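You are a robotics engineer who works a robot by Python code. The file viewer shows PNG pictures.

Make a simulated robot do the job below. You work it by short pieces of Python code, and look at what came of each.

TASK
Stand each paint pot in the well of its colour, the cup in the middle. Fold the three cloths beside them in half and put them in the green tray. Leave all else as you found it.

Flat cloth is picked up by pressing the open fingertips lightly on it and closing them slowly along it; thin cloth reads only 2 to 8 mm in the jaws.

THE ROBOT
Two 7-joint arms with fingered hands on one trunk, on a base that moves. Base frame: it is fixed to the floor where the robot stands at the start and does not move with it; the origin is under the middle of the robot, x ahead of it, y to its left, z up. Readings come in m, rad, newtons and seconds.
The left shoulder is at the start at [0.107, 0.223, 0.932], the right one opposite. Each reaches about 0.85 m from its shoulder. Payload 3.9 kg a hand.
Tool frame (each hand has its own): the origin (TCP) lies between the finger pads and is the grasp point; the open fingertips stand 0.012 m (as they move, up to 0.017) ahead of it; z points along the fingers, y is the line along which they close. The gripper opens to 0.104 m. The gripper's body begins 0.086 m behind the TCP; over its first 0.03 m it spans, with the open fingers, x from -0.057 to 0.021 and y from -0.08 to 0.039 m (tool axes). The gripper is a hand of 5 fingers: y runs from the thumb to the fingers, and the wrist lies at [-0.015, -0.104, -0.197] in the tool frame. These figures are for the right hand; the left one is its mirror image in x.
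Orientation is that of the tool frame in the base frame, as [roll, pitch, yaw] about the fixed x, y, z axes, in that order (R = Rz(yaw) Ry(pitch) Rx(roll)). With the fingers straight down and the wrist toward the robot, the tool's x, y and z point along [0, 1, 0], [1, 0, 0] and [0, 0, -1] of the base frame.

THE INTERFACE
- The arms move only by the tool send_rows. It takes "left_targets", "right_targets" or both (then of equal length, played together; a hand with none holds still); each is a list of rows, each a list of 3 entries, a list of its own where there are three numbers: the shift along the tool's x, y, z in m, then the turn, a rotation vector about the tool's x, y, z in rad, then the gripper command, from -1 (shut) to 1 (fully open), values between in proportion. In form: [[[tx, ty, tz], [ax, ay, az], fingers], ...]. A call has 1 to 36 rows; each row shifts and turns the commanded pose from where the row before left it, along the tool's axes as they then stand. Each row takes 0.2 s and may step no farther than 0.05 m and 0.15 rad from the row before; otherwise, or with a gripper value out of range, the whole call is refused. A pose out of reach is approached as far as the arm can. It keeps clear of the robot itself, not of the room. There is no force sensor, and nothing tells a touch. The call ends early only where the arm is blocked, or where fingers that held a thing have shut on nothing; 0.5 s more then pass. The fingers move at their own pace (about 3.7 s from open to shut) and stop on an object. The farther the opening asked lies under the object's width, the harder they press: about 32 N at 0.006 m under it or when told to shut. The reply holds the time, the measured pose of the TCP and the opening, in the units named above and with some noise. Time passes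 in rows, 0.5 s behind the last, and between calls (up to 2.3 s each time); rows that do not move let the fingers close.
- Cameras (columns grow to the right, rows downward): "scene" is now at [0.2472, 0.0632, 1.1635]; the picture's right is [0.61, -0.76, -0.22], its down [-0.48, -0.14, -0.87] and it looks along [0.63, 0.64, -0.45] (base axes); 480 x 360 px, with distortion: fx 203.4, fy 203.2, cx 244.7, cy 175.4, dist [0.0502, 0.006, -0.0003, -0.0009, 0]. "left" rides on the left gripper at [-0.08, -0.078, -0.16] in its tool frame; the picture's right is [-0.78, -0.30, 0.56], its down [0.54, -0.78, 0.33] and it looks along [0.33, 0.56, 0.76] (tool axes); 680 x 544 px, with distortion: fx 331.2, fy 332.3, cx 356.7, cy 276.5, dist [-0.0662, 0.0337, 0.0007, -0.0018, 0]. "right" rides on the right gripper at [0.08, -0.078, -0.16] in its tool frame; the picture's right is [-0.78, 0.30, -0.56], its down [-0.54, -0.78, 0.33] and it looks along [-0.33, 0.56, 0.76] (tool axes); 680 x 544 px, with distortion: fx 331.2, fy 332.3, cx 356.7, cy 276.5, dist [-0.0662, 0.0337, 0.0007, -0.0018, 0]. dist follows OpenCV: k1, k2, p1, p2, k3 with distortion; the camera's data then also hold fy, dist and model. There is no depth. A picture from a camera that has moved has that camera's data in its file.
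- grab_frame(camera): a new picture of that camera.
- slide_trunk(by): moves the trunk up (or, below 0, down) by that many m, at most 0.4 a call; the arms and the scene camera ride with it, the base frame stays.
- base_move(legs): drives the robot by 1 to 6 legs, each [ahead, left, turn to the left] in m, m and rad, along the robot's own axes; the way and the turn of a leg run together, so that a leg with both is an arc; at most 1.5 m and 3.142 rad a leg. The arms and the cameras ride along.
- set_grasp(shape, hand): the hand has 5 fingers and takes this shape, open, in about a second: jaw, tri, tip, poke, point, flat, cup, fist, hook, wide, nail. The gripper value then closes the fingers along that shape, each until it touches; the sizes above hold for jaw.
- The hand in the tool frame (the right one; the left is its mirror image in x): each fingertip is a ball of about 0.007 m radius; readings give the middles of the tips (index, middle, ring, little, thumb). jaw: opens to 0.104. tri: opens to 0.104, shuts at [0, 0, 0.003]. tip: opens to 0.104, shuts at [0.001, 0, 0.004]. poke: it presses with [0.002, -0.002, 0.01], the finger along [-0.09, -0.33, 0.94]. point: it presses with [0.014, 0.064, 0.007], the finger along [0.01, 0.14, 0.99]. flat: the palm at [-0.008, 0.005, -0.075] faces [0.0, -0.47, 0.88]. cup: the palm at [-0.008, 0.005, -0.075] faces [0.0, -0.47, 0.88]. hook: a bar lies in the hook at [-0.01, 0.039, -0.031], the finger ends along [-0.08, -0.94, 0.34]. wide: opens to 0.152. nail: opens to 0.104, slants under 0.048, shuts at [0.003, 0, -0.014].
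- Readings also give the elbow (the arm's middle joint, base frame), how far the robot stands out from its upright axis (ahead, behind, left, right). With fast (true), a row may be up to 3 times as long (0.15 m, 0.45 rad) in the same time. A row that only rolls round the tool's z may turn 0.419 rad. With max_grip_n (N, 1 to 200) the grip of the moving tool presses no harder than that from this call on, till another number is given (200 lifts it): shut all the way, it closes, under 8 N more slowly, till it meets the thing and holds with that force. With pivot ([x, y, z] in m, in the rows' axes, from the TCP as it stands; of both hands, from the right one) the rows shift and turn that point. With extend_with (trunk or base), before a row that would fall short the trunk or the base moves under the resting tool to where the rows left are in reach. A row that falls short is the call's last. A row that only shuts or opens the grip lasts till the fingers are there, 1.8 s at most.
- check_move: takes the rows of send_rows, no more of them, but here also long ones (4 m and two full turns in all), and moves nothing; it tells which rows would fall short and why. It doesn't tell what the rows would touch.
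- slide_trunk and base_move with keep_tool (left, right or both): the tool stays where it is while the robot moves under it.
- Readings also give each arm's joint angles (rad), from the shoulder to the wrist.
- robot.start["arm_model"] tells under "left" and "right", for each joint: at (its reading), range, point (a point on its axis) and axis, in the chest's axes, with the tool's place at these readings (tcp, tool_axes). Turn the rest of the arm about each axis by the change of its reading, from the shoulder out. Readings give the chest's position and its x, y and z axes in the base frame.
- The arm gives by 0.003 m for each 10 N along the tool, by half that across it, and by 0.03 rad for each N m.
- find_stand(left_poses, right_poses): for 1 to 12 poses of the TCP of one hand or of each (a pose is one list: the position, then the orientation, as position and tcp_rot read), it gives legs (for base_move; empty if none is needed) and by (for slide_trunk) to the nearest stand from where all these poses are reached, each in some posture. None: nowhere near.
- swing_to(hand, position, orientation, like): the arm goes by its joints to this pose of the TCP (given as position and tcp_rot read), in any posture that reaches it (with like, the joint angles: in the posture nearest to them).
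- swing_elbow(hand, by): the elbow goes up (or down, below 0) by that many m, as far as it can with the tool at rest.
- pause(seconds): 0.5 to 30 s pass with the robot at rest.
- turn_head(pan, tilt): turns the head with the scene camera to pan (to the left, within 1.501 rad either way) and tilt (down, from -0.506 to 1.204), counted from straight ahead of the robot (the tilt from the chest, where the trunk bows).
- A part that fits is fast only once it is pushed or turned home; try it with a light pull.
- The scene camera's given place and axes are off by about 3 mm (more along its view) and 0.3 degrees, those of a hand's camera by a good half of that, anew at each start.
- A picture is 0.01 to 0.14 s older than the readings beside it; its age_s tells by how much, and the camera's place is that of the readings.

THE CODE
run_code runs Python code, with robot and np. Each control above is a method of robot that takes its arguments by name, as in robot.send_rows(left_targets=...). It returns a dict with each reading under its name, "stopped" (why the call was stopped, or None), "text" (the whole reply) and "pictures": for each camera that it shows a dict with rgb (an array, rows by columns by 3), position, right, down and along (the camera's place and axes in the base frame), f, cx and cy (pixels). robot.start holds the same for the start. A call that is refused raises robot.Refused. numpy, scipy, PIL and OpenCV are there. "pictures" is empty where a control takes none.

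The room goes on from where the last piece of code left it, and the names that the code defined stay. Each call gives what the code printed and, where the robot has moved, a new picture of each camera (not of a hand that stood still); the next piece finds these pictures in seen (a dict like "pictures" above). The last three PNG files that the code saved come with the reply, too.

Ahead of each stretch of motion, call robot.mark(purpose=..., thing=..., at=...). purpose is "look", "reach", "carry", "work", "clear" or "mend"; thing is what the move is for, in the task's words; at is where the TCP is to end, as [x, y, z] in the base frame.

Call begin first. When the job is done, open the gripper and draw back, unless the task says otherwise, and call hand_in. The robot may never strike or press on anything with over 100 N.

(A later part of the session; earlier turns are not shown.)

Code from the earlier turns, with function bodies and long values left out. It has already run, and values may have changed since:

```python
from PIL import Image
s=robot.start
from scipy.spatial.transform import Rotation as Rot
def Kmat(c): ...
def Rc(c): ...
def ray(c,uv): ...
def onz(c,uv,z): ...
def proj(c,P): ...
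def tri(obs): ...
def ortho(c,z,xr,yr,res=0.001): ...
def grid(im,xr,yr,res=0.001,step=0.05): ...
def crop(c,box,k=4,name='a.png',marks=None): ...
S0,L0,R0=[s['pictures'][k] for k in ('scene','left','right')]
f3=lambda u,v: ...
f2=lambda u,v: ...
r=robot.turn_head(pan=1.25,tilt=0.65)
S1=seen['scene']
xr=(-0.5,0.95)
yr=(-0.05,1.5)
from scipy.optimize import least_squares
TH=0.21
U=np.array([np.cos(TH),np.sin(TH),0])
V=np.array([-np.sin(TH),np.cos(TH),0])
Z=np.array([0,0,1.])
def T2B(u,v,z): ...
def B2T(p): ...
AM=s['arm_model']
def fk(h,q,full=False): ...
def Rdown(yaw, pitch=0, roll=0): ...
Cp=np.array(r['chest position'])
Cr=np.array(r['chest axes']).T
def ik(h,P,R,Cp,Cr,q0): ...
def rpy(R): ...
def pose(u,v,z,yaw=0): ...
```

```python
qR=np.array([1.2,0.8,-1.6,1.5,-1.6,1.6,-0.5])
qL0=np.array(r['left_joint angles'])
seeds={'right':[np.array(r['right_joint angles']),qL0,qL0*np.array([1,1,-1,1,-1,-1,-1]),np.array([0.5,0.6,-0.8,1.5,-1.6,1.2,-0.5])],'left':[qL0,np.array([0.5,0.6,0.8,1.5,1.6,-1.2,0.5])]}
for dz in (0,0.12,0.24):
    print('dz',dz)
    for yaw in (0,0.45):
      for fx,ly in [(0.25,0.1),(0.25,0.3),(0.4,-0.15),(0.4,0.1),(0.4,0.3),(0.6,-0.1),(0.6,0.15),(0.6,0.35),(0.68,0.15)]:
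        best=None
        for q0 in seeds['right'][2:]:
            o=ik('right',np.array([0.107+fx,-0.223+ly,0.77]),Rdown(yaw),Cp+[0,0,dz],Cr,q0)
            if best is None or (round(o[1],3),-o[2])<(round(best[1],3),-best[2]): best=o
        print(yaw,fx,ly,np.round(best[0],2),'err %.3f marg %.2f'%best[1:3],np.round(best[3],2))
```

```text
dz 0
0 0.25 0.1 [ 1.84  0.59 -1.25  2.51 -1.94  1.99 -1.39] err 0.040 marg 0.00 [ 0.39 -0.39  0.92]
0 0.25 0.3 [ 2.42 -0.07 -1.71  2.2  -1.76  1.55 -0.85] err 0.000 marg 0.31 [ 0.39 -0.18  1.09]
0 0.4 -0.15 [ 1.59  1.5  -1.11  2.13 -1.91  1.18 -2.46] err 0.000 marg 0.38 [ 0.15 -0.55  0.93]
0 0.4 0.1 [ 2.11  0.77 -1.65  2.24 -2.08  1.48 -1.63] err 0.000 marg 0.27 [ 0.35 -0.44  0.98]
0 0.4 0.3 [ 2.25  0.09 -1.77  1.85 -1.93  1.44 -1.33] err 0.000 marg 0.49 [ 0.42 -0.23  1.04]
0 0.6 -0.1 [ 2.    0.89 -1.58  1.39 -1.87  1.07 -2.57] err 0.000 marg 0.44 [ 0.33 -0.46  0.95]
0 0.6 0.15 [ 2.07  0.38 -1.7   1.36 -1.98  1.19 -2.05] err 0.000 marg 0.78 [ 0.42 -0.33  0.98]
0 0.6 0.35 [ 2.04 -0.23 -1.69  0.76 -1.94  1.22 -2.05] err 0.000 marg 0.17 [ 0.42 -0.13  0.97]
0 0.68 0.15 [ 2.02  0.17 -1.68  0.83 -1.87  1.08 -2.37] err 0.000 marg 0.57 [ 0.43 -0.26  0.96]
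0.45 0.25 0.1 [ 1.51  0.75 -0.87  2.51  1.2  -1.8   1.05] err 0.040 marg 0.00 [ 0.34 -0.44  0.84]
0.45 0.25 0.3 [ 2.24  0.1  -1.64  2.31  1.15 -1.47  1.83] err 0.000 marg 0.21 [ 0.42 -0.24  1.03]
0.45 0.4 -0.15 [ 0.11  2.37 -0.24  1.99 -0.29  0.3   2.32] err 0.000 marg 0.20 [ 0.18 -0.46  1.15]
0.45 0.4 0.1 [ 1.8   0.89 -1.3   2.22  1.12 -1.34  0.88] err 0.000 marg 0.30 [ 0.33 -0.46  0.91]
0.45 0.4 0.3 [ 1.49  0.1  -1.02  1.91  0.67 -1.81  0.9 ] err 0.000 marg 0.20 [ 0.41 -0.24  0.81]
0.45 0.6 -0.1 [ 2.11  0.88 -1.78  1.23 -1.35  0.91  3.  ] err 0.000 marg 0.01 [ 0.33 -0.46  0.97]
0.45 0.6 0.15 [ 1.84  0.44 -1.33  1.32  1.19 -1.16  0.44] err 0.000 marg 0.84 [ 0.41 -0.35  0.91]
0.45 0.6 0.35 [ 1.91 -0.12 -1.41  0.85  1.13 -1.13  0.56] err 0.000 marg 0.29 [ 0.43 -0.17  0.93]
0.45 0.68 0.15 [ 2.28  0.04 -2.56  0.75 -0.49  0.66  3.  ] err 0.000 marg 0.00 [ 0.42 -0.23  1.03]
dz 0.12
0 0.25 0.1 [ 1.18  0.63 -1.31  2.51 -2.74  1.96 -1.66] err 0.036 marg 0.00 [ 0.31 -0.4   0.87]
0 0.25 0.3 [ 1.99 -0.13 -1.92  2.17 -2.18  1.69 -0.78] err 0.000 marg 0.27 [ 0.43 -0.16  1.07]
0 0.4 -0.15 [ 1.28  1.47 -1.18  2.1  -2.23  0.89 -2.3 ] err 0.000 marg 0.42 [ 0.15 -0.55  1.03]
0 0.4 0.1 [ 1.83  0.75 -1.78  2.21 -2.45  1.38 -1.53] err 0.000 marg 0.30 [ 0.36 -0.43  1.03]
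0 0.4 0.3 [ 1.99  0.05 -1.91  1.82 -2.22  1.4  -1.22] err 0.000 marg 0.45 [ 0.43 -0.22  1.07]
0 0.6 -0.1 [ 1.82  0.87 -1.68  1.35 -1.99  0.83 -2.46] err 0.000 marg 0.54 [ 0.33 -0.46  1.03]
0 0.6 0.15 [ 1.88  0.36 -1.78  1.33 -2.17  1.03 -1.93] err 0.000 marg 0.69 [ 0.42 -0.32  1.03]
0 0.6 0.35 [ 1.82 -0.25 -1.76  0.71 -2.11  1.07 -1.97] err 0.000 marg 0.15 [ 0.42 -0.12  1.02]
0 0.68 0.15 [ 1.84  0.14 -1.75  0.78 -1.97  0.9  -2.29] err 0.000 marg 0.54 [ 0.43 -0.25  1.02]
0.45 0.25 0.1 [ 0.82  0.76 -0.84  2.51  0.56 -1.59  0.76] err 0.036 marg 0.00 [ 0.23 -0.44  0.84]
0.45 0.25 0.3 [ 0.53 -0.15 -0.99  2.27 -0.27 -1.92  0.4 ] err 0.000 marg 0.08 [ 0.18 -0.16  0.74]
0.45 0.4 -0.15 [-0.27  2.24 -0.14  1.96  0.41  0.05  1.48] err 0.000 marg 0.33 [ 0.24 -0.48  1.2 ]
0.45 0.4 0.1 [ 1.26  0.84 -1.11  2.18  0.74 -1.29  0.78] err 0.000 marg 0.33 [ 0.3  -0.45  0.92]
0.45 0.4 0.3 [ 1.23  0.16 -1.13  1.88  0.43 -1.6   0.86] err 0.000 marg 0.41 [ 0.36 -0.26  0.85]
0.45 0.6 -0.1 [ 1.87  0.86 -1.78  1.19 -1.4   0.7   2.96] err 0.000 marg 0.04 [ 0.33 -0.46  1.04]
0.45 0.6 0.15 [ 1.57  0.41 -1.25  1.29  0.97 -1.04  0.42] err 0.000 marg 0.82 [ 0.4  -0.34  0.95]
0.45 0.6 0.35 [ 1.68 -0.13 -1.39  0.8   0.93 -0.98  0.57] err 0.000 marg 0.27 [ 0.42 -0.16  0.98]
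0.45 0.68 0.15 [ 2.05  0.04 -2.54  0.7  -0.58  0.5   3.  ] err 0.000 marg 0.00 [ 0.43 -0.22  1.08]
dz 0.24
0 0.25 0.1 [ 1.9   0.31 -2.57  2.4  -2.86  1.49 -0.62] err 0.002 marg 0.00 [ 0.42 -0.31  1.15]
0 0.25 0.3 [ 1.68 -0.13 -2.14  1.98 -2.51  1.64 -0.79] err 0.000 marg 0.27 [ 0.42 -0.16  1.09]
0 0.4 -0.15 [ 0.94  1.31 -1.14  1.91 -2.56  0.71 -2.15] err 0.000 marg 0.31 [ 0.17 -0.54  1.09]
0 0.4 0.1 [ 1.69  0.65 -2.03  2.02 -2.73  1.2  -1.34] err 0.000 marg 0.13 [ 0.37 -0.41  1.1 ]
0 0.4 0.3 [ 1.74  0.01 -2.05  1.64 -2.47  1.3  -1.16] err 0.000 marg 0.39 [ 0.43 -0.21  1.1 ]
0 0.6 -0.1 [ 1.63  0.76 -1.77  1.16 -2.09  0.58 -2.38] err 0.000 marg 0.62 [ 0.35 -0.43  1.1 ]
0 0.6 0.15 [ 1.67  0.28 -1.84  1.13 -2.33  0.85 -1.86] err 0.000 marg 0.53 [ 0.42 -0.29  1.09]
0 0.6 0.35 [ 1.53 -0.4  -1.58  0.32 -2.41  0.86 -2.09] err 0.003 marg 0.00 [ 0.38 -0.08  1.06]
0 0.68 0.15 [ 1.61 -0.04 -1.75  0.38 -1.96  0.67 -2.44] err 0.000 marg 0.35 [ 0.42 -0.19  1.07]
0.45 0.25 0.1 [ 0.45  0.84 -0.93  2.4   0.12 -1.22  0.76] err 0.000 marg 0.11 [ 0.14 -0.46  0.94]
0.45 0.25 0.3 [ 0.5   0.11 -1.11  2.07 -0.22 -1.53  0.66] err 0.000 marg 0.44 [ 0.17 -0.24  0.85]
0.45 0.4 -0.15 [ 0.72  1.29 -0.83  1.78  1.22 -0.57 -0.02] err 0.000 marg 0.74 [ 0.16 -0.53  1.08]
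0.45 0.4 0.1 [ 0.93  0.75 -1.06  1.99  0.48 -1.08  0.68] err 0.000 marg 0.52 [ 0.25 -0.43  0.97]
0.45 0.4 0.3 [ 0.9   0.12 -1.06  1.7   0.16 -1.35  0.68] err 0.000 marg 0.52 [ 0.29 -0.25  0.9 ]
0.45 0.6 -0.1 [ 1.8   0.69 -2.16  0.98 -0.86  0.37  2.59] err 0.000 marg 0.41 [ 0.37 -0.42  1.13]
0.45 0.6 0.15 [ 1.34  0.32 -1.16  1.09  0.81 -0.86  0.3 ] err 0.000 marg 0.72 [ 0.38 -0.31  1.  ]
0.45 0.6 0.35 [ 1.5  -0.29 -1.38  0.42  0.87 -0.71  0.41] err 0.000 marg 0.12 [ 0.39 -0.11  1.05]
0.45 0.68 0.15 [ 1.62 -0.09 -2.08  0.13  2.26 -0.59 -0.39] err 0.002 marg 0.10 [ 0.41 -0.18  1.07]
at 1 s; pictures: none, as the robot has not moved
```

```python
robot.mark(purpose='reach',thing='paint pots',at=[0.335,0.507,0.968])
r=robot.slide_trunk(by=0.18,keep_tool='both')
print(r['text'])
r=robot.turn_head(pan=0.0,tilt=0.75)
print(r['text'])
```

```text
time: 4.6
left_position: [0.3341, 0.5068, 0.9668]
left_tcp_rot: [-3.138, 0.002, 1.569]
left_finger_gap: 0.1037
left_shape: jaw
left_fingertips: [[-0.0065, 0.0581, 0.0026], [0.011, 0.0593, 0.0037], [0.0278, 0.0598, 0.0002], [0.0438, 0.0571, -0.0193], [-0.0002, -0.0592, 0.0022]]
left_joint angles: [-1.152, 1.194, 1.428, 2.061, 1.468, -1.155, 0.124]
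left_elbow: [-0.065, 0.535, 1.1]
right_position: [0.5029, 0.0113, 0.952]
right_tcp_rot: [-3.14, 0.004, 1.573]
right_finger_gap: 0.1037
right_shape: jaw
right_fingertips: [[0.0068, 0.0578, 0.0034], [-0.0108, 0.059, 0.0039], [-0.0278, 0.0592, 0.0005], [-0.0428, 0.057, -0.0192], [0.0001, -0.0591, 0.002]]
right_joint angles: [1.864, 0.291, -1.792, 1.78, -2.047, 1.34, -1.553]
right_elbow: [0.342, -0.298, 1.205]
trunk travel left (down, up): [-0.257, 0.134]
robot x, y, heading: [0.0004, -0.002, 0.002]
stands out: [0.58, 0.39, 0.6, 0.36]
chest position: [-0.0099, 0.0025, 1.1399]
chest axes: [[0.9977, -0.0002, -0.0685], [0.0, 1.0, -0.0022], [0.0685, 0.0022, 0.9976]]
head pan, tilt: [1.25, 0.649]
time: 6.5
left_position: [0.3341, 0.5068, 0.9677]
left_tcp_rot: [-3.14, 0.002, 1.569]
left_finger_gap: 0.1037
left_shape: jaw
left_fingertips: [[-0.0065, 0.0581, 0.0026], [0.011, 0.0593, 0.0037], [0.0278, 0.0598, 0.0002], [0.0438, 0.0571, -0.0193], [-0.0002, -0.0592, 0.0022]]
left_joint angles: [-1.15, 1.194, 1.429, 2.061, 1.468, -1.157, 0.124]
left_elbow: [-0.065, 0.535, 1.1]
right_position: [0.5028, 0.0114, 0.9522]
right_tcp_rot: [-3.14, 0.004, 1.573]
right_finger_gap: 0.1037
right_shape: jaw
right_fingertips: [[0.0068, 0.0578, 0.0034], [-0.0108, 0.059, 0.0039], [-0.0278, 0.0592, 0.0005], [-0.0428, 0.057, -0.0192], [0.0001, -0.0591, 0.002]]
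right_joint angles: [1.864, 0.291, -1.792, 1.78, -2.047, 1.342, -1.553]
right_elbow: [0.342, -0.298, 1.205]
trunk travel left (down, up): [-0.257, 0.134]
robot x, y, heading: [0.0004, -0.002, 0.002]
stands out: [0.58, 0.39, 0.6, 0.36]
chest position: [-0.0099, 0.0024, 1.1399]
chest axes: [[0.9977, -0.0002, -0.0684], [0.0, 1.0, -0.0021], [0.0684, 0.0021, 0.9977]]
head pan, tilt: [-0.002, 0.752]
at 6 s; pictures: scene
```

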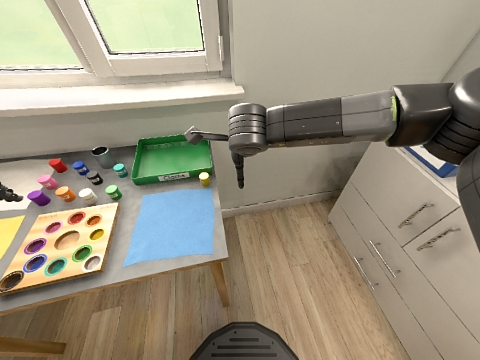

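```python
S2=seen['scene']
print({k:v for k,v in S2.items() if k!='rgb'})
Image.fromarray(S2['rgb']).resize((1440,1080),Image.BICUBIC).save('a.png')
for z in (0.1,0.2,0.3,0.4): print(z,onz(S2,[(243,322),(232,322),(255,322),(277,334),(298,358),(192,358)],z))
print('leg foot',B2T(onz(S2,[(224,306),(229,304)],0)), 'left leg',B2T(onz(S1,[f3(793,672)],0)))
print('side legs',B2T(onz(S1,[f3(110,905),f3(440,835),f3(440,770)],0)))
crop(R0,(60,440,260,544),4,'b.png')
```

```text
{'position': array([0.1075, 0.0027, 1.3491]), 'right': array([-0.0014, -1.    ,  0.0022]), 'down': array([-0.7315, -0.0004, -0.6818]), 'along': array([ 0.6818, -0.0026, -0.7315]), 'f': 203.4, 'cx': 244.7, 'cy': 175.4, 'fy': 203.2, 'dist': array([ 0.0502,  0.006 , -0.0003, -0.0009,  0.    ]), 'model': 'radial', 'age_s': 0.05}
0.1 [[ 0.28    0.0077  0.1   ]
 [ 0.2803  0.062   0.1   ]
 [ 0.28   -0.0516  0.1   ]
 [ 0.2356 -0.1549  0.1   ]
 [ 0.1561 -0.2387  0.1   ]
 [ 0.1571  0.2343  0.1   ]]
0.2 [[ 0.2662  0.0073  0.2   ]
 [ 0.2664  0.0573  0.2   ]
 [ 0.2662 -0.0473  0.2   ]
 [ 0.2253 -0.1423  0.2   ]
 [ 0.1522 -0.2194  0.2   ]
 [ 0.1531  0.2157  0.2   ]]
0.3 [[ 0.2524  0.0069  0.3   ]
 [ 0.2526  0.0525  0.3   ]
 [ 0.2524 -0.0429  0.3   ]
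 [ 0.2151 -0.1297  0.3   ]
 [ 0.1483 -0.2001  0.3   ]
 [ 0.1492  0.1972  0.3   ]]
0.4 [[ 0.2386  0.0065  0.4   ]
 [ 0.2388  0.0478  0.4   ]
 [ 0.2386 -0.0386  0.4   ]
 [ 0.2048 -0.1171  0.4   ]
 [ 0.1444 -0.1807  0.4   ]
 [ 0.1452  0.1786  0.4   ]]
leg foot [[0.3808 0.0362 0.    ]
 [0.384  0.0075 0.    ]] left leg [[0.3789 0.813  0.    ]]
side legs [[-1.192   1.4806  0.    ]
 [-0.4345  1.0407  0.    ]
 [-0.4105  1.2047  0.    ]]
at 6 s; pictures: a.png, b.png
```

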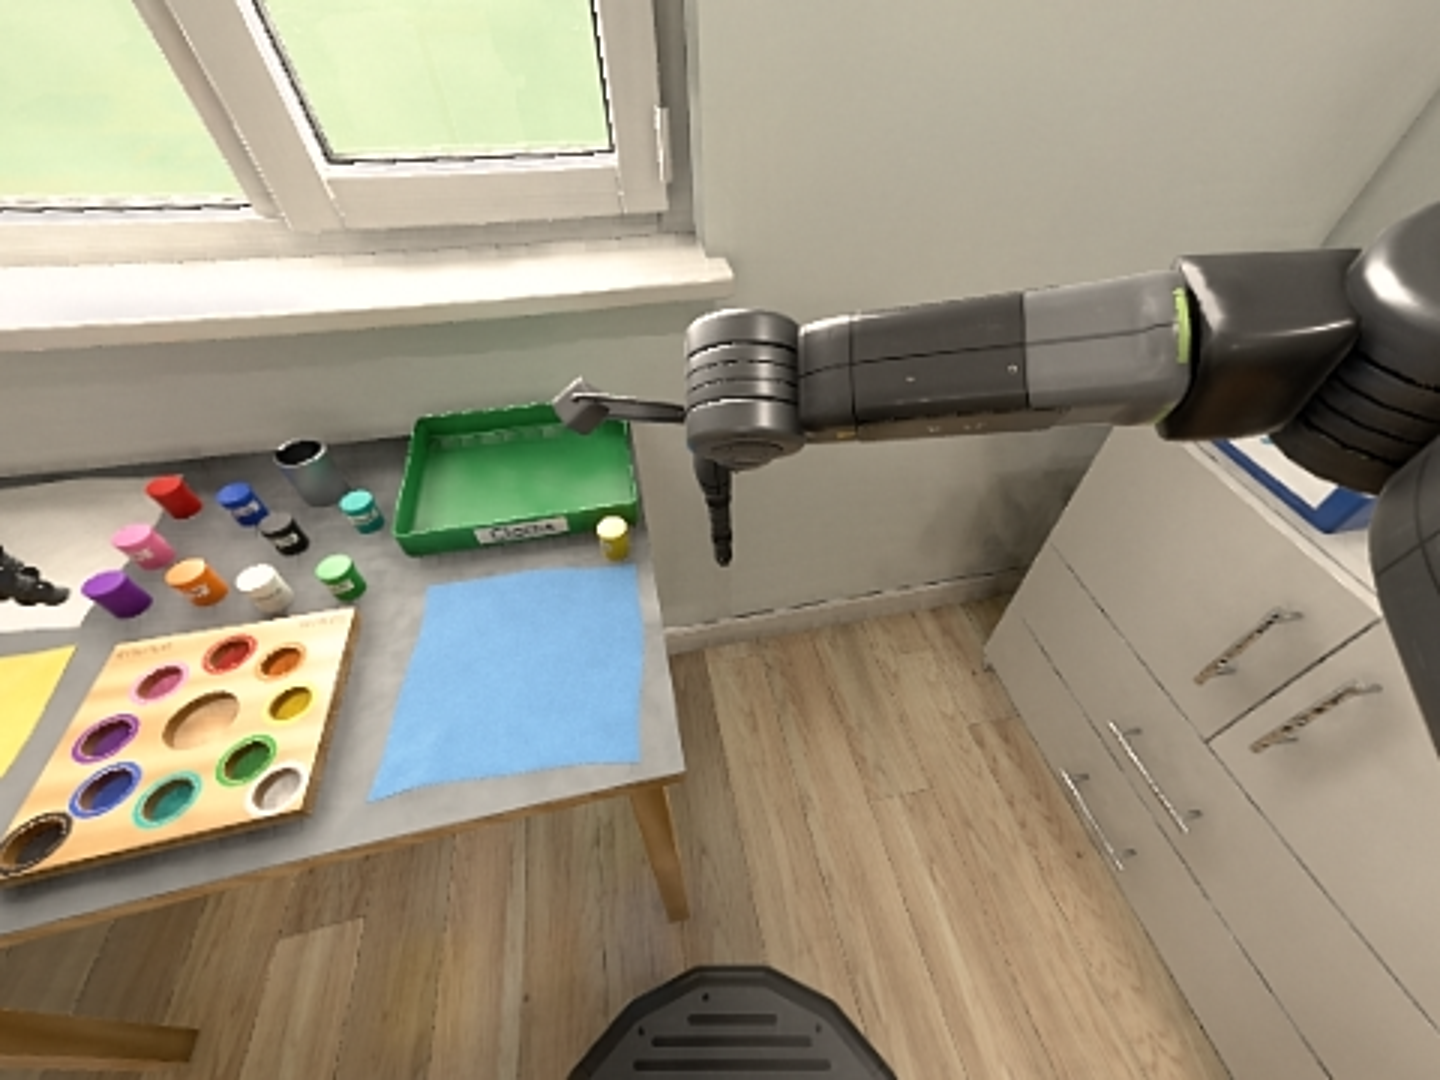

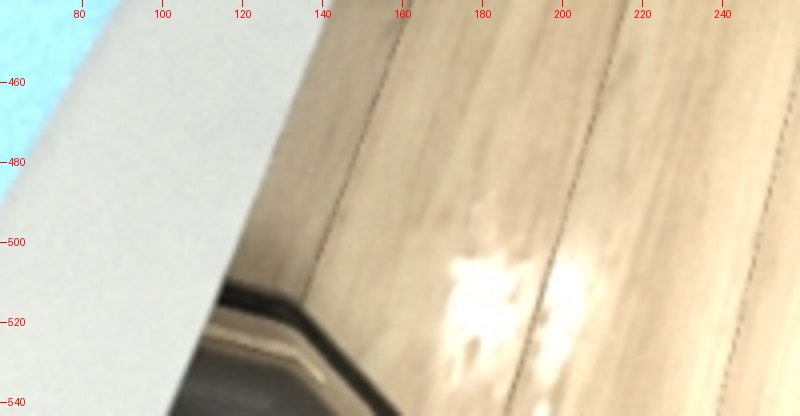

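```python
def drive(r,u,v,head,**kw):
    x,y,h=r['robot x, y, heading']
    D=(T2B(u,v,0)-[x,y,0]);dth=head-h
    d=Rot.from_euler('z',-h-dth/2).apply(D)/(np.sinc(dth/2/np.pi))
    return robot.base_move(legs=[[float(d[0]),float(d[1]),float(dth)]],**kw)
robot.mark(purpose='reach',thing='paint pots',at=list(map(float,T2B(0.633,0.44,0.952))))
r=drive(r,0.13,0.43,TH)
print(r['text'])
```

```text
time: 9.6
left_position: [0.2633, 1.0098, 0.9693]
left_tcp_rot: [-3.14, -0.002, 1.772]
left_finger_gap: 0.1037
left_shape: jaw
left_fingertips: [[-0.0065, 0.0581, 0.0026], [0.011, 0.0593, 0.0037], [0.0278, 0.0598, 0.0002], [0.0438, 0.0571, -0.0193], [-0.0002, -0.0592, 0.0022]]
left_joint angles: [-1.15, 1.194, 1.431, 2.065, 1.468, -1.159, 0.127]
left_elbow: [-0.134, 0.959, 1.1]
right_position: [0.5289, 0.5587, 0.9526]
right_tcp_rot: [3.142, 0.0, 1.777]
right_finger_gap: 0.1037
right_shape: jaw
right_fingertips: [[0.0068, 0.0578, 0.0034], [-0.0108, 0.059, 0.0039], [-0.0278, 0.0592, 0.0005], [-0.0428, 0.057, -0.0192], [0.0001, -0.0591, 0.002]]
right_joint angles: [1.866, 0.295, -1.792, 1.782, -2.047, 1.34, -1.553]
right_elbow: [0.434, 0.224, 1.205]
trunk travel left (down, up): [-0.255, 0.136]
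robot x, y, heading: [0.0374, 0.4466, 0.203]
stands out: [0.58, 0.39, 0.59, 0.36]
chest position: [0.0283, 0.4468, 1.1399]
chest axes: [[0.977, 0.202, -0.0681], [-0.2025, 0.9793, -0.0007], [0.0666, 0.0145, 0.9977]]
head pan, tilt: [-0.002, 0.752]
at 10 s; pictures: scene, right, left
```

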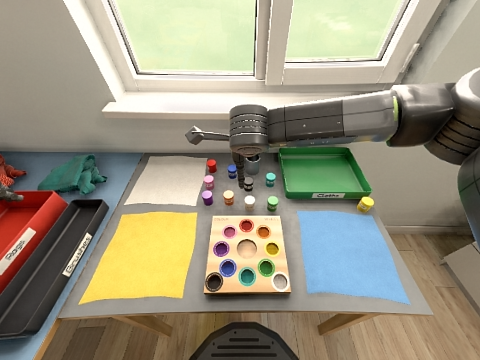

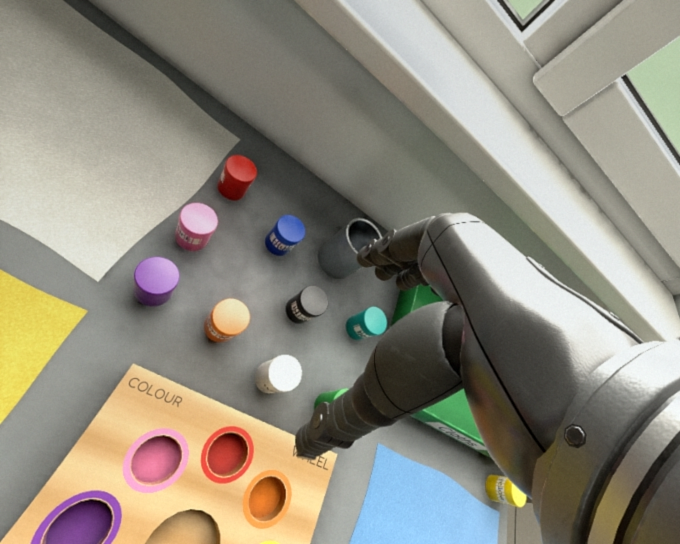

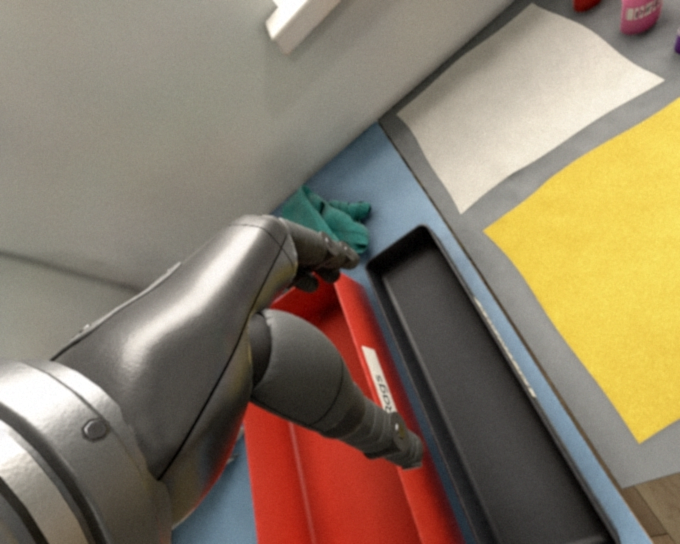

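```python
S3,R3,L3=seen['scene'],seen['right'],seen['left']
crop(R3,(120,140,400,410),5,'a.png')
crop(S3,(190,140,310,305),8,'b.png')
def orthoT(c,z,ur,vr,res=0.001):
    c2=dict(c)
    for k in ('position','right','down','along'): c2[k]=B2T(c[k])
    return ortho(c2,z,ur,vr,res)
ur=(0.3,1.0);vr=(-0.08,0.95)
grid(orthoT(S3,0.756,ur,vr),ur,vr).save('c.png')
```

```text
at 10 s; pictures: a.png, b.png, c.png
```

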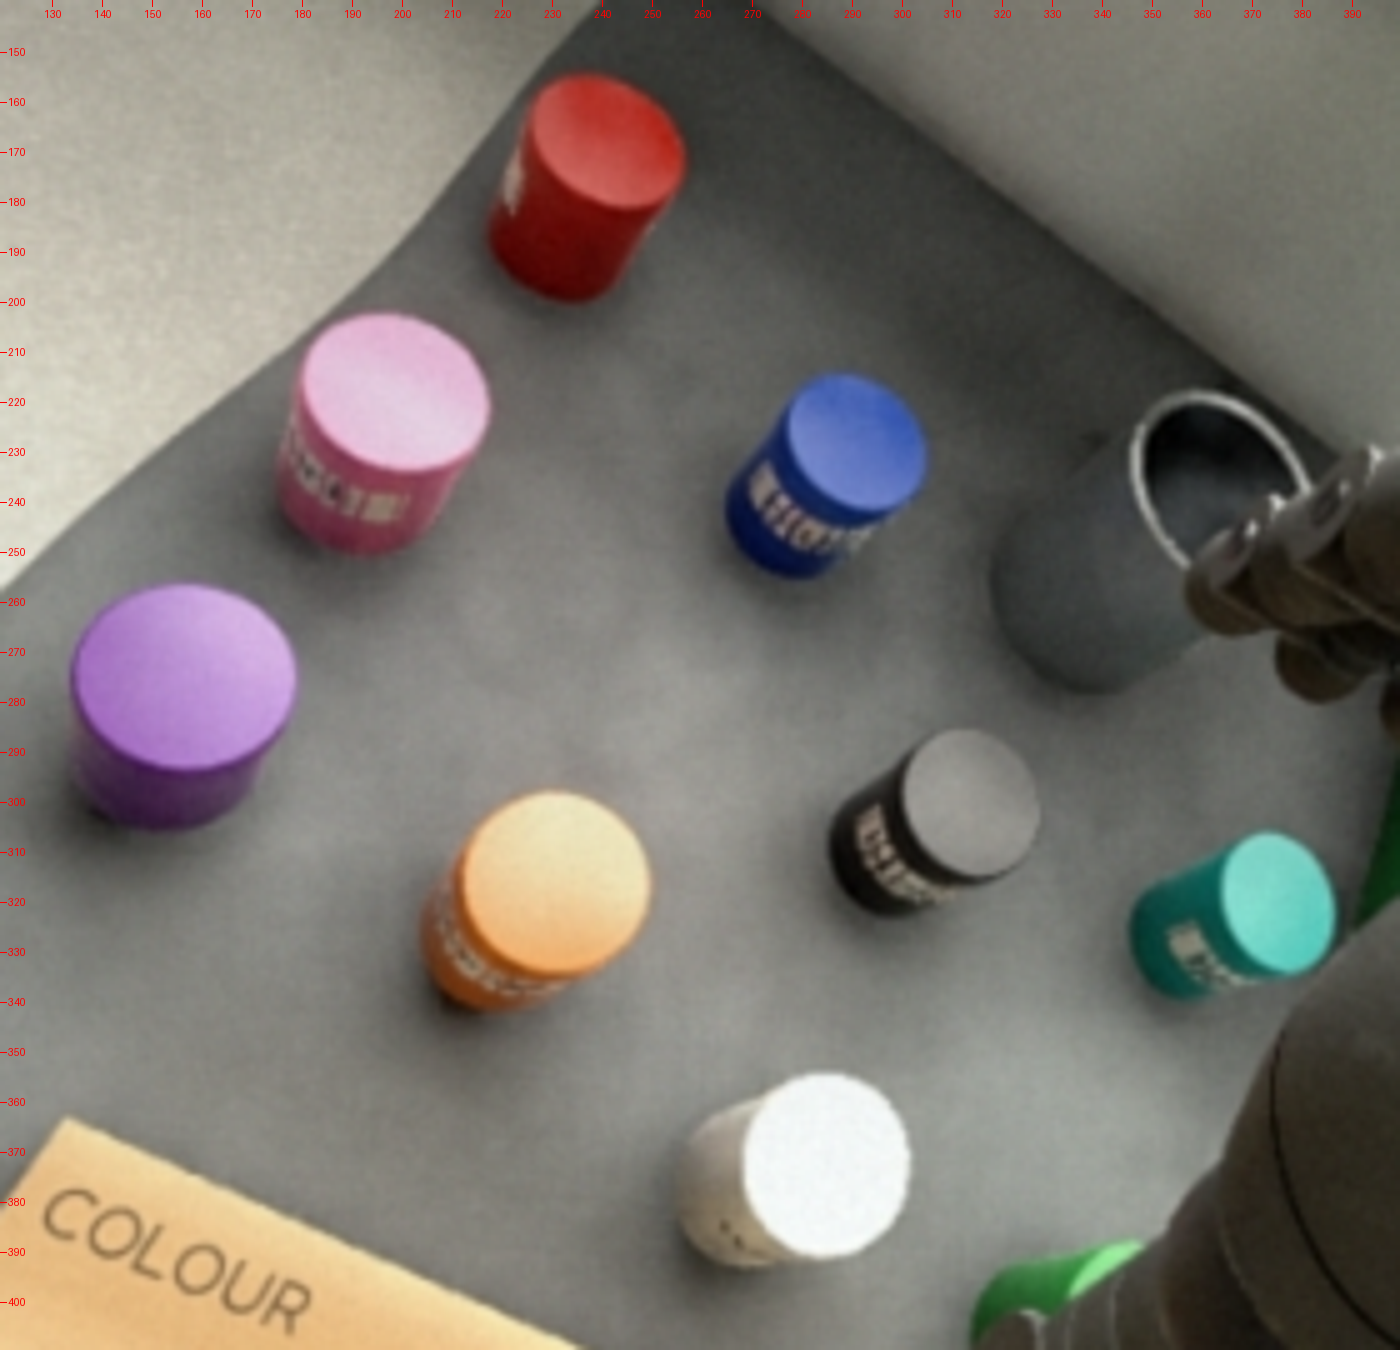

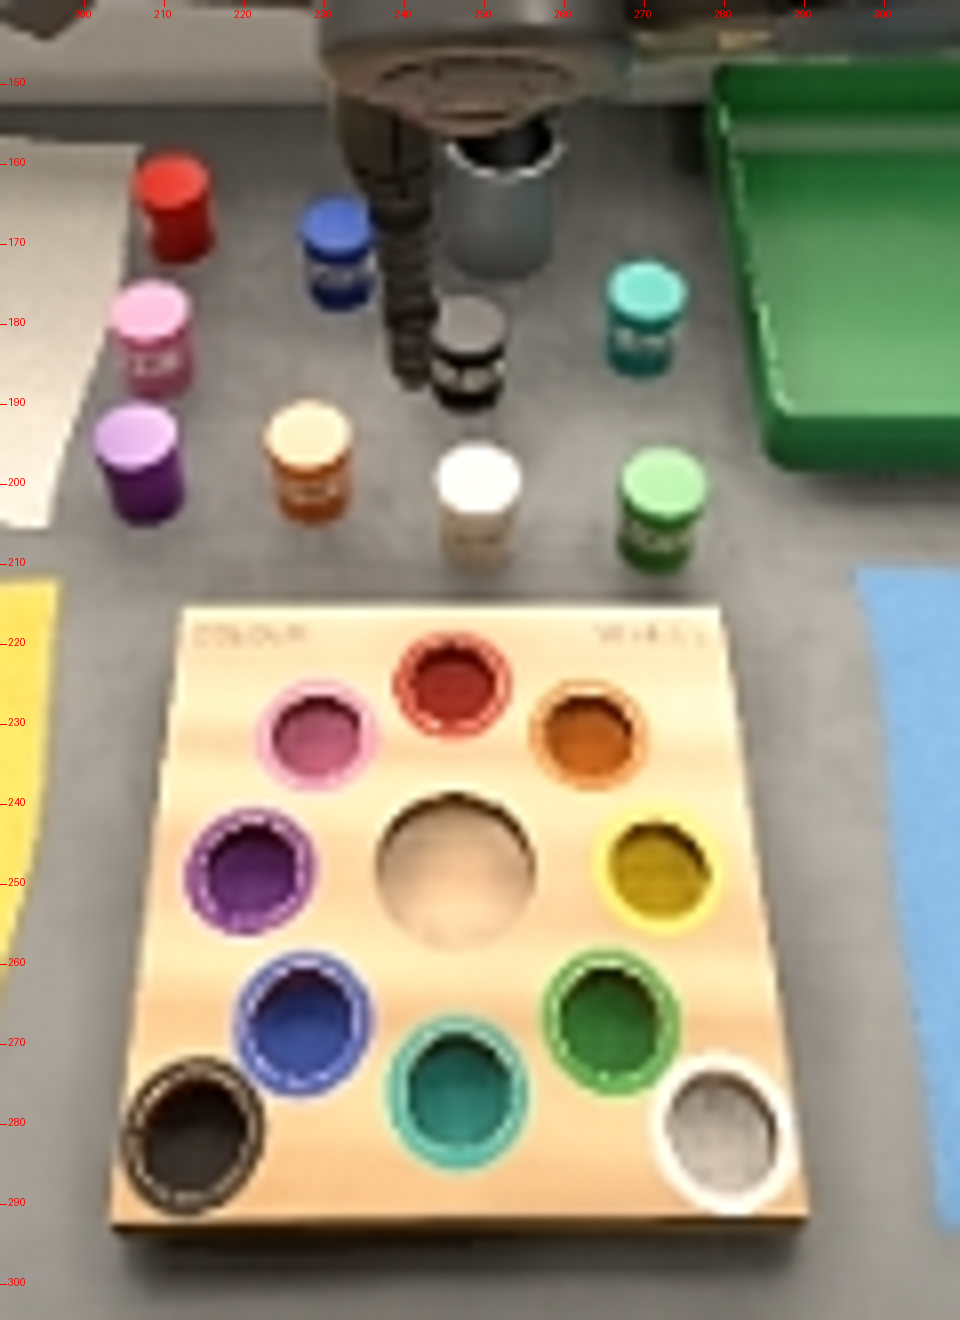

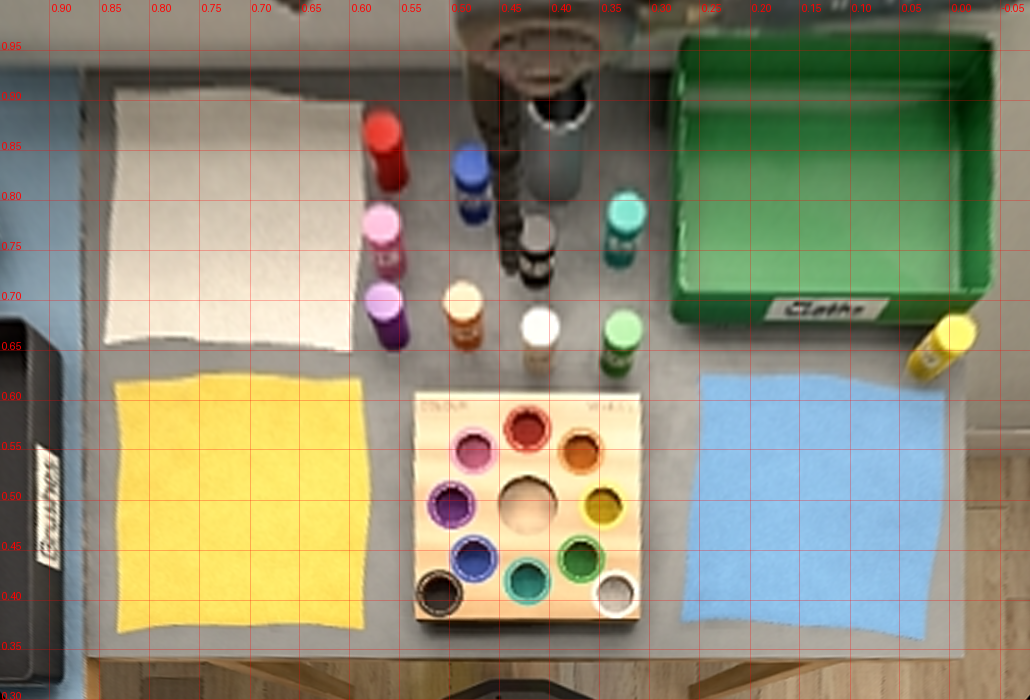

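```python
from scipy.ndimage import map_coordinates, gaussian_filter1d
def edges(c,C,rad,w=0.003,n=60,angs=None):
    a=np.linspace(0,2*np.pi,n,endpoint=False) if angs is None else angs
    rs=np.arange(rad-w,rad+w+1e-9,0.0001)
    D=np.c_[np.cos(a),np.sin(a),0*a]
    P=np.array(C)[None,None]+D[:,None]*rs[None,:,None]
    uv=proj(c,P.reshape(-1,3))
    if 'spl' not in c:
        from scipy.ndimage import spline_filter
        c['spl']=[spline_filter(c['rgb'][...,k].astype(float)) for k in range(3)]
    val=np.stack([map_coordinates(c['spl'][k],[uv[:,1],uv[:,0]],order=3,prefilter=False,mode='mirror') for k in range(3)],-1).reshape(len(a),len(rs),3)
    g=np.linalg.norm(gaussian_filter1d(val,3,axis=1,order=1,mode='nearest'),axis=2)
    i=g.argmax(1);uv=uv.reshape(len(a),len(rs),2)[np.arange(len(a)),i]
    H,W=c['rgb'].shape[:2]
    ok=(i>3)&(i<len(rs)-4)&(uv[:,0]>2)&(uv[:,0]<W-3)&(uv[:,1]>2)&(uv[:,1]<H-3)&(g.max(1)>0.5)
    return uv[ok]
def fitc(c,C,rad,w=0.004,fixr=False):
    C=np.array(C,float);r0=rad
    for ww in (w,0.0025,0.0017):
        uv=edges(c,C,rad,ww)
        if len(uv)<12: return None
        P=onz(c,uv,C[2])
        f=lambda p:np.r_[(np.linalg.norm(P[:,:2]-p[:2],axis=1)-p[2])*1000,(p[2]-r0)*(1e5 if fixr else 10)]
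        o=least_squares(f,[C[0],C[1],rad],loss='cauchy',f_scale=0.4,x_scale=0.001)
        C[:2]=o.x[:2];rad=o.x[2]
    e=f(o.x)[:-1];inl=np.abs(e)<0.8
    return dict(C=C,r=rad,uv=uv[inl],n=int(inl.sum()),sd=float(np.std(e[inl])))
lidpx={'red':(240.5,167.5),'pink':(198.5,217.5),'blue':(290.5,228),'purple':(156,275),'orange':(231,316),'black':(313.5,300),'teal':(375,320),'white':(284.5,372.5)}
pots={k:onz(R3,v,0.798) for k,v in lidpx.items()}
pots['green']=onz(S3,(272,200),0.798);pots['yellow']=onz(R0,(190,197),0.798)
wpx={'red':(246,225),'orange':(263,231.3),'yellow':(271.7,248),'green':(265.7,267),'teal':(246.5,276),'blue':(227.3,267.5),'purple':(220.7,248.3),'pink':(229,231.3),'black':(213.3,281.3),'white':(279.5,281)}
wells={k:onz(S3,v,0.774) for k,v in wpx.items()}
frames={'S0':('scene',0,S0),'S1':('scene',0,S1),'S2':('scene',0,S2),'L0':('left',0,L0),'R0':('right',0,R0),'S3':('scene',1,S3),'R3':('right',1,R3)}
for k in pots:
    print(k,B2T(pots[k]))
    for fn,(cam,st,c) in frames.items():
        o=fitc(c,pots[k],0.0165)
        if o and o['n']>30: print('   ',fn,B2T(o['C']),round(o['r'],4),o['n'],round(o['sd'],2))
for k in wells:
    print('well',k,B2T(wells[k]))
    for fn,(cam,st,c) in frames.items():
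        o=fitc(c,wells[k],0.0235,0.003)
        if o and o['n']>30: print('   ',fn,B2T(o['C']),round(o['r'],4),o['n'],round(o['sd'],2))
```

```text
red [0.8205 0.5591 0.798 ]
    S0 [0.8245 0.5601 0.798 ] 0.0186 40 0.46
    S1 [0.8183 0.5558 0.798 ] 0.0186 46 0.42
    S2 [0.8258 0.5568 0.798 ] 0.0171 53 0.35
    S3 [0.8243 0.5597 0.798 ] 0.0185 46 0.43
    R3 [0.8212 0.5581 0.798 ] 0.0173 59 0.22
pink [0.7365 0.5599 0.798 ]
    S1 [0.7346 0.5567 0.798 ] 0.0185 32 0.39
    S2 [0.7411 0.5582 0.798 ] 0.018 47 0.39
    S3 [0.7388 0.5591 0.798 ] 0.0175 50 0.4
    R3 [0.7367 0.5592 0.798 ] 0.0173 60 0.12
blue [0.7901 0.4766 0.798 ]
    S0 [0.7925 0.4756 0.798 ] 0.0173 46 0.45
    S1 [0.7874 0.4716 0.798 ] 0.0172 51 0.4
    S2 [0.796 0.474 0.798] 0.0169 51 0.33
    L0 [0.7879 0.4716 0.798 ] 0.018 55 0.42
    S3 [0.793  0.4751 0.798 ] 0.0168 37 0.39
    R3 [0.791  0.4761 0.798 ] 0.0172 60 0.25
purple [0.6649 0.5576 0.798 ]
    S0 [0.6656 0.5568 0.798 ] 0.0174 43 0.42
    S1 [0.6629 0.554  0.798 ] 0.0169 40 0.4
    S2 [0.6688 0.5554 0.798 ] 0.0174 49 0.44
    L0 [0.6616 0.5527 0.798 ] 0.0176 50 0.35
    S3 [0.6668 0.5569 0.798 ] 0.0171 58 0.38
    R3 [0.6659 0.5568 0.798 ] 0.0169 60 0.18
orange [0.6655 0.4841 0.798 ]
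    S0 [0.6665 0.483  0.798 ] 0.018 50 0.45
    S1 [0.6626 0.4797 0.798 ] 0.0175 55 0.36
    S2 [0.6694 0.4814 0.798 ] 0.0181 48 0.34
    S3 [0.6664 0.4835 0.798 ] 0.0175 55 0.39
    R3 [0.6659 0.484  0.798 ] 0.0171 60 0.11
black [0.7264 0.4158 0.798 ]
    S0 [0.7272 0.4134 0.798 ] 0.018 39 0.41
    S1 [0.7247 0.4111 0.798 ] 0.0181 45 0.31
    S2 [0.7312 0.413  0.798 ] 0.0177 40 0.42
    L0 [0.723  0.4099 0.798 ] 0.0171 39 0.29
    S3 [0.7289 0.4144 0.798 ] 0.017 47 0.43
    R3 [0.727  0.4152 0.798 ] 0.0168 60 0.23
teal [0.7477 0.333  0.798 ]
    S0 [0.7481 0.3296 0.798 ] 0.0175 51 0.42
    S1 [0.7437 0.3276 0.798 ] 0.017 57 0.32
    S2 [0.7521 0.3285 0.798 ] 0.0175 58 0.32
    L0 [0.7449 0.3265 0.798 ] 0.0176 60 0.32
    S3 [0.7493 0.3309 0.798 ] 0.0175 58 0.41
    R3 [0.7481 0.3325 0.798 ] 0.0173 60 0.12
white [0.6417 0.413  0.798 ]
    S0 [0.6416 0.4108 0.798 ] 0.0186 38 0.41
    S1 [0.6375 0.4077 0.798 ] 0.0181 56 0.38
    S2 [0.6448 0.4088 0.798 ] 0.0182 49 0.41
    L0 [0.6377 0.4071 0.798 ] 0.018 60 0.18
    S3 [0.6428 0.4115 0.798 ] 0.0177 60 0.36
    R3 [0.6422 0.4124 0.798 ] 0.0175 59 0.2
green [0.6396 0.336  0.798 ]
    S0 [0.6395 0.332  0.798 ] 0.0173 54 0.44
    S1 [0.6358 0.3306 0.798 ] 0.0167 59 0.29
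    S2 [0.6432 0.3312 0.798 ] 0.0176 53 0.45
    L0 [0.6365 0.3301 0.798 ] 0.0167 57 0.33
    S3 [0.6408 0.334  0.798 ] 0.0172 59 0.37
yellow [0.6387 0.0208 0.798 ]
    S0 [0.6351 0.0218 0.798 ] 0.0175 56 0.31
    S2 [0.6402 0.0202 0.798 ] 0.0183 50 0.39
    R0 [0.6384 0.0197 0.798 ] 0.0176 60 0.16
    S3 [0.6371 0.0251 0.798 ] 0.018 49 0.37
    R3 [0.6376 0.0267 0.798 ] 0.0161 32 0.21
well red [0.5612 0.4233 0.774 ]
    S0 [0.5609 0.4232 0.774 ] 0.0231 40 0.46
    S1 [0.5571 0.4203 0.774 ] 0.0234 49 0.36
    S2 [0.5634 0.421  0.774 ] 0.0232 47 0.43
    L0 [0.5592 0.4215 0.774 ] 0.0201 37 0.35
    S3 [0.5615 0.423  0.774 ] 0.0234 55 0.37
    R3 [0.5612 0.4235 0.774 ] 0.023 60 0.1
well orange [0.5395 0.3714 0.774 ]
    S0 [0.5389 0.3702 0.774 ] 0.0237 47 0.39
    S1 [0.5385 0.3721 0.774 ] 0.0214 32 0.42
    S2 [0.538  0.3703 0.774 ] 0.0199 43 0.35
    L0 [0.537  0.3695 0.774 ] 0.0207 36 0.3
    S3 [0.5396 0.3711 0.774 ] 0.0235 57 0.32
    R3 [0.5398 0.3718 0.774 ] 0.0231 60 0.13
well yellow [0.4873 0.35   0.774 ]
    S0 [0.4875 0.3504 0.774 ] 0.0202 31 0.34
    S1 [0.4873 0.348  0.774 ] 0.021 34 0.46
    S2 [0.487  0.3482 0.774 ] 0.0194 36 0.33
    L0 [0.4847 0.3472 0.774 ] 0.0207 40 0.39
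    S3 [0.4887 0.3497 0.774 ] 0.0233 44 0.33
well green [0.4353 0.3715 0.774 ]
    S0 [0.4342 0.3695 0.774 ] 0.0232 54 0.37
    S1 [0.4344 0.3709 0.774 ] 0.021 40 0.44
    S2 [0.4367 0.3681 0.774 ] 0.0234 55 0.38
    S3 [0.4351 0.371  0.774 ] 0.0232 60 0.28
well teal [0.4133 0.4237 0.774 ]
    S0 [0.4128 0.4218 0.774 ] 0.0233 54 0.39
    S1 [0.4108 0.421  0.774 ] 0.0233 46 0.43
    L0 [0.4106 0.4217 0.774 ] 0.0204 44 0.36
    S3 [0.4138 0.4229 0.774 ] 0.0231 60 0.25
well blue [0.4348 0.4752 0.774 ]
    S0 [0.4342 0.4749 0.774 ] 0.0235 42 0.37
    S1 [0.4329 0.4732 0.774 ] 0.0232 41 0.39
    S2 [0.437  0.4727 0.774 ] 0.0233 52 0.36
    L0 [0.4327 0.4737 0.774 ] 0.0203 41 0.33
    S3 [0.4353 0.4752 0.774 ] 0.0232 56 0.28
well purple [0.4875 0.4971 0.774 ]
    S0 [0.4868 0.4964 0.774 ] 0.0231 35 0.42
    S1 [0.4849 0.4947 0.774 ] 0.0232 43 0.39
    S2 [0.4894 0.4946 0.774 ] 0.0231 48 0.36
    L0 [0.4851 0.4951 0.774 ] 0.0204 38 0.35
    S3 [0.4875 0.4966 0.774 ] 0.0233 59 0.34
    R3 [0.4879 0.4966 0.774 ] 0.0231 34 0.05
well pink [0.5403 0.4757 0.774 ]
    S0 [0.5371 0.4775 0.774 ] 0.021 45 0.36
    S1 [0.54  0.473 0.774] 0.0203 40 0.3
    S2 [0.5413 0.476  0.774 ] 0.0198 35 0.36
    L0 [0.5374 0.4733 0.774 ] 0.0207 35 0.32
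    S3 [0.5399 0.4752 0.774 ] 0.0236 58 0.41
    R3 [0.5397 0.4753 0.774 ] 0.0232 60 0.14
well black [0.4017 0.5094 0.774 ]
    S0 [0.4014 0.5084 0.774 ] 0.0232 46 0.38
    S1 [0.3995 0.5071 0.774 ] 0.0226 42 0.33
    S2 [0.4029 0.5061 0.774 ] 0.0231 40 0.36
    S3 [0.4018 0.5084 0.774 ] 0.0229 59 0.29
well white [0.4011 0.3387 0.774 ]
    S0 [0.4002 0.3356 0.774 ] 0.0238 40 0.43
    S1 [0.3982 0.3378 0.774 ] 0.0209 42 0.34
    S2 [0.3988 0.3358 0.774 ] 0.0211 45 0.37
    L0 [0.3983 0.3362 0.774 ] 0.0215 35 0.31
    S3 [0.4013 0.3375 0.774 ] 0.0238 38 0.4
at 10 s; pictures: none, as the robot has not moved
```

```python
for k in pots:
    o=fitc(R3 if k not in('green','yellow') else (S3 if k=='green' else R0),pots[k],0.017); pots[k]=o['C']
for k in wells:
    o=fitc(S3,wells[k],0.0232,0.002); wells[k]=o['C']
ur=(0.46,0.61);vr=(0.33,0.54)
grid(orthoT(R3,0.774,ur,vr,0.00015),ur,vr,0.00015,0.01).save('a.png')
ur=(0.6,0.88);vr=(0.3,0.6)
grid(orthoT(R3,0.755,ur,vr,0.00025),ur,vr,0.00025,0.02).save('b.png')
for k in ('red','orange','pink'):
    o=fitc(R3,wells[k],0.0232,0.002);o2=fitc(R3,o['C'],0.0175,0.0015);print(k,B2T(o['C']),o['r'],B2T(o2['C']),o2['r'],o2['n'])
```

```text
red [0.5612 0.4236 0.774 ] 0.023044614128278077 [0.5612 0.4236 0.774 ] 0.01748159751414754 60
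orange [0.5398 0.3718 0.774 ] 0.023092348312293853 [0.5398 0.3719 0.774 ] 0.017551250877463606 60
pink [0.5397 0.4753 0.774 ] 0.02321401465723512 [0.5397 0.4753 0.774 ] 0.01769238072522471 58
at 10 s; pictures: a.png, b.png
```

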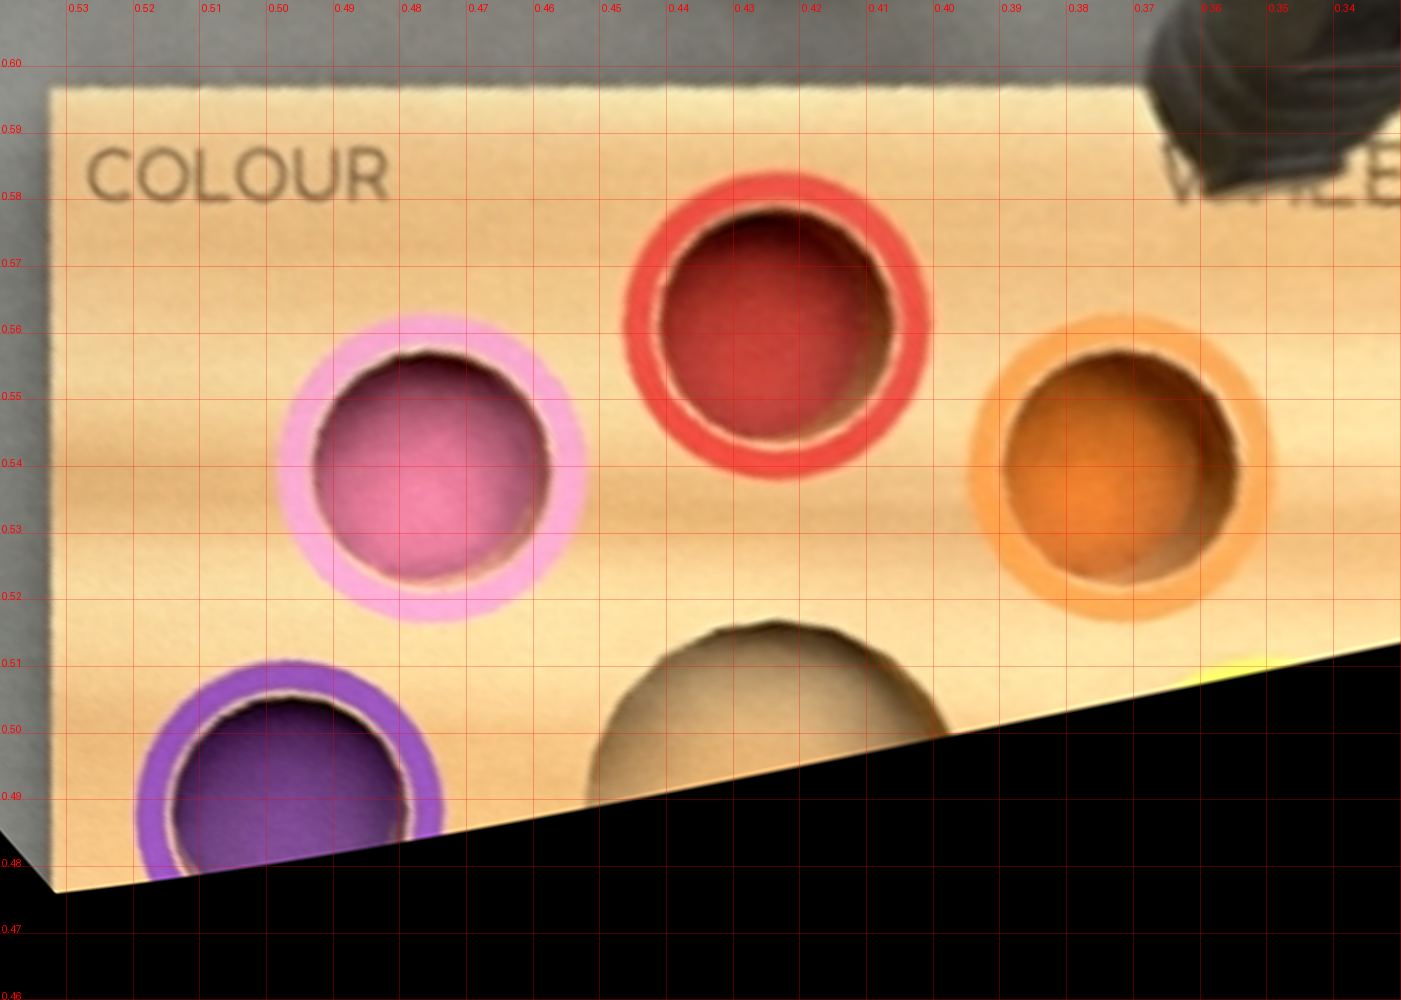

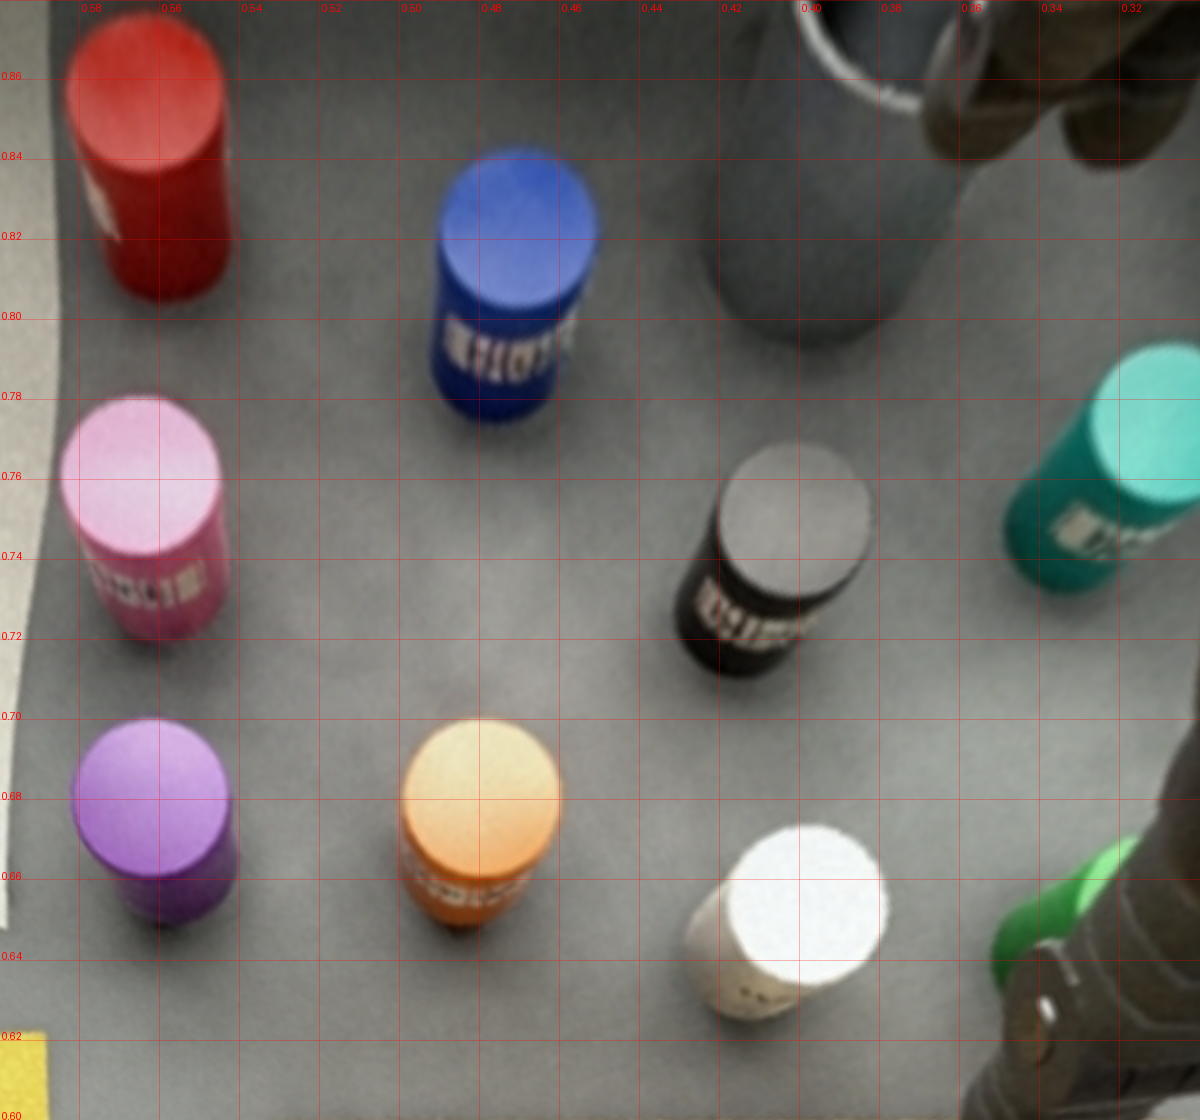

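```python
robot.mark(purpose='reach',thing='white paint pot',at=[float(a) for a in pots['white']])
r=robot.set_grasp(shape='tri',hand='right')
print(r['text'])
```

```text
time: 10.5
left_position: [0.2632, 1.0118, 0.968]
left_tcp_rot: [-3.14, 0.002, 1.773]
left_finger_gap: 0.1037
left_shape: jaw
left_fingertips: [[-0.0065, 0.0581, 0.0026], [0.011, 0.0593, 0.0037], [0.0278, 0.0598, 0.0002], [0.0438, 0.0571, -0.0193], [-0.0002, -0.0592, 0.0022]]
left_joint angles: [-1.15, 1.194, 1.429, 2.061, 1.468, -1.157, 0.126]
left_elbow: [-0.134, 0.959, 1.1]
right_position: [0.5288, 0.5609, 0.9526]
right_tcp_rot: [-3.14, 0.004, 1.777]
right_finger_gap: 0.1022
right_shape: tri
right_fingertips: [[0.0081, 0.0581, 0.0029], [-0.0092, 0.0593, 0.0043], [-0.025, -0.0081, -0.051], [-0.0362, -0.009, -0.0549], [0.0001, -0.0591, 0.002]]
right_joint angles: [1.866, 0.291, -1.792, 1.778, -2.047, 1.342, -1.553]
right_elbow: [0.434, 0.225, 1.205]
trunk travel left (down, up): [-0.255, 0.136]
robot x, y, heading: [0.0374, 0.4467, 0.203]
stands out: [0.58, 0.39, 0.6, 0.36]
chest position: [0.0282, 0.4486, 1.1399]
chest axes: [[0.977, 0.2019, -0.0684], [-0.2025, 0.9793, -0.0022], [0.0666, 0.016, 0.9977]]
head pan, tilt: [-0.002, 0.752]
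at 10 s; pictures: scene
```

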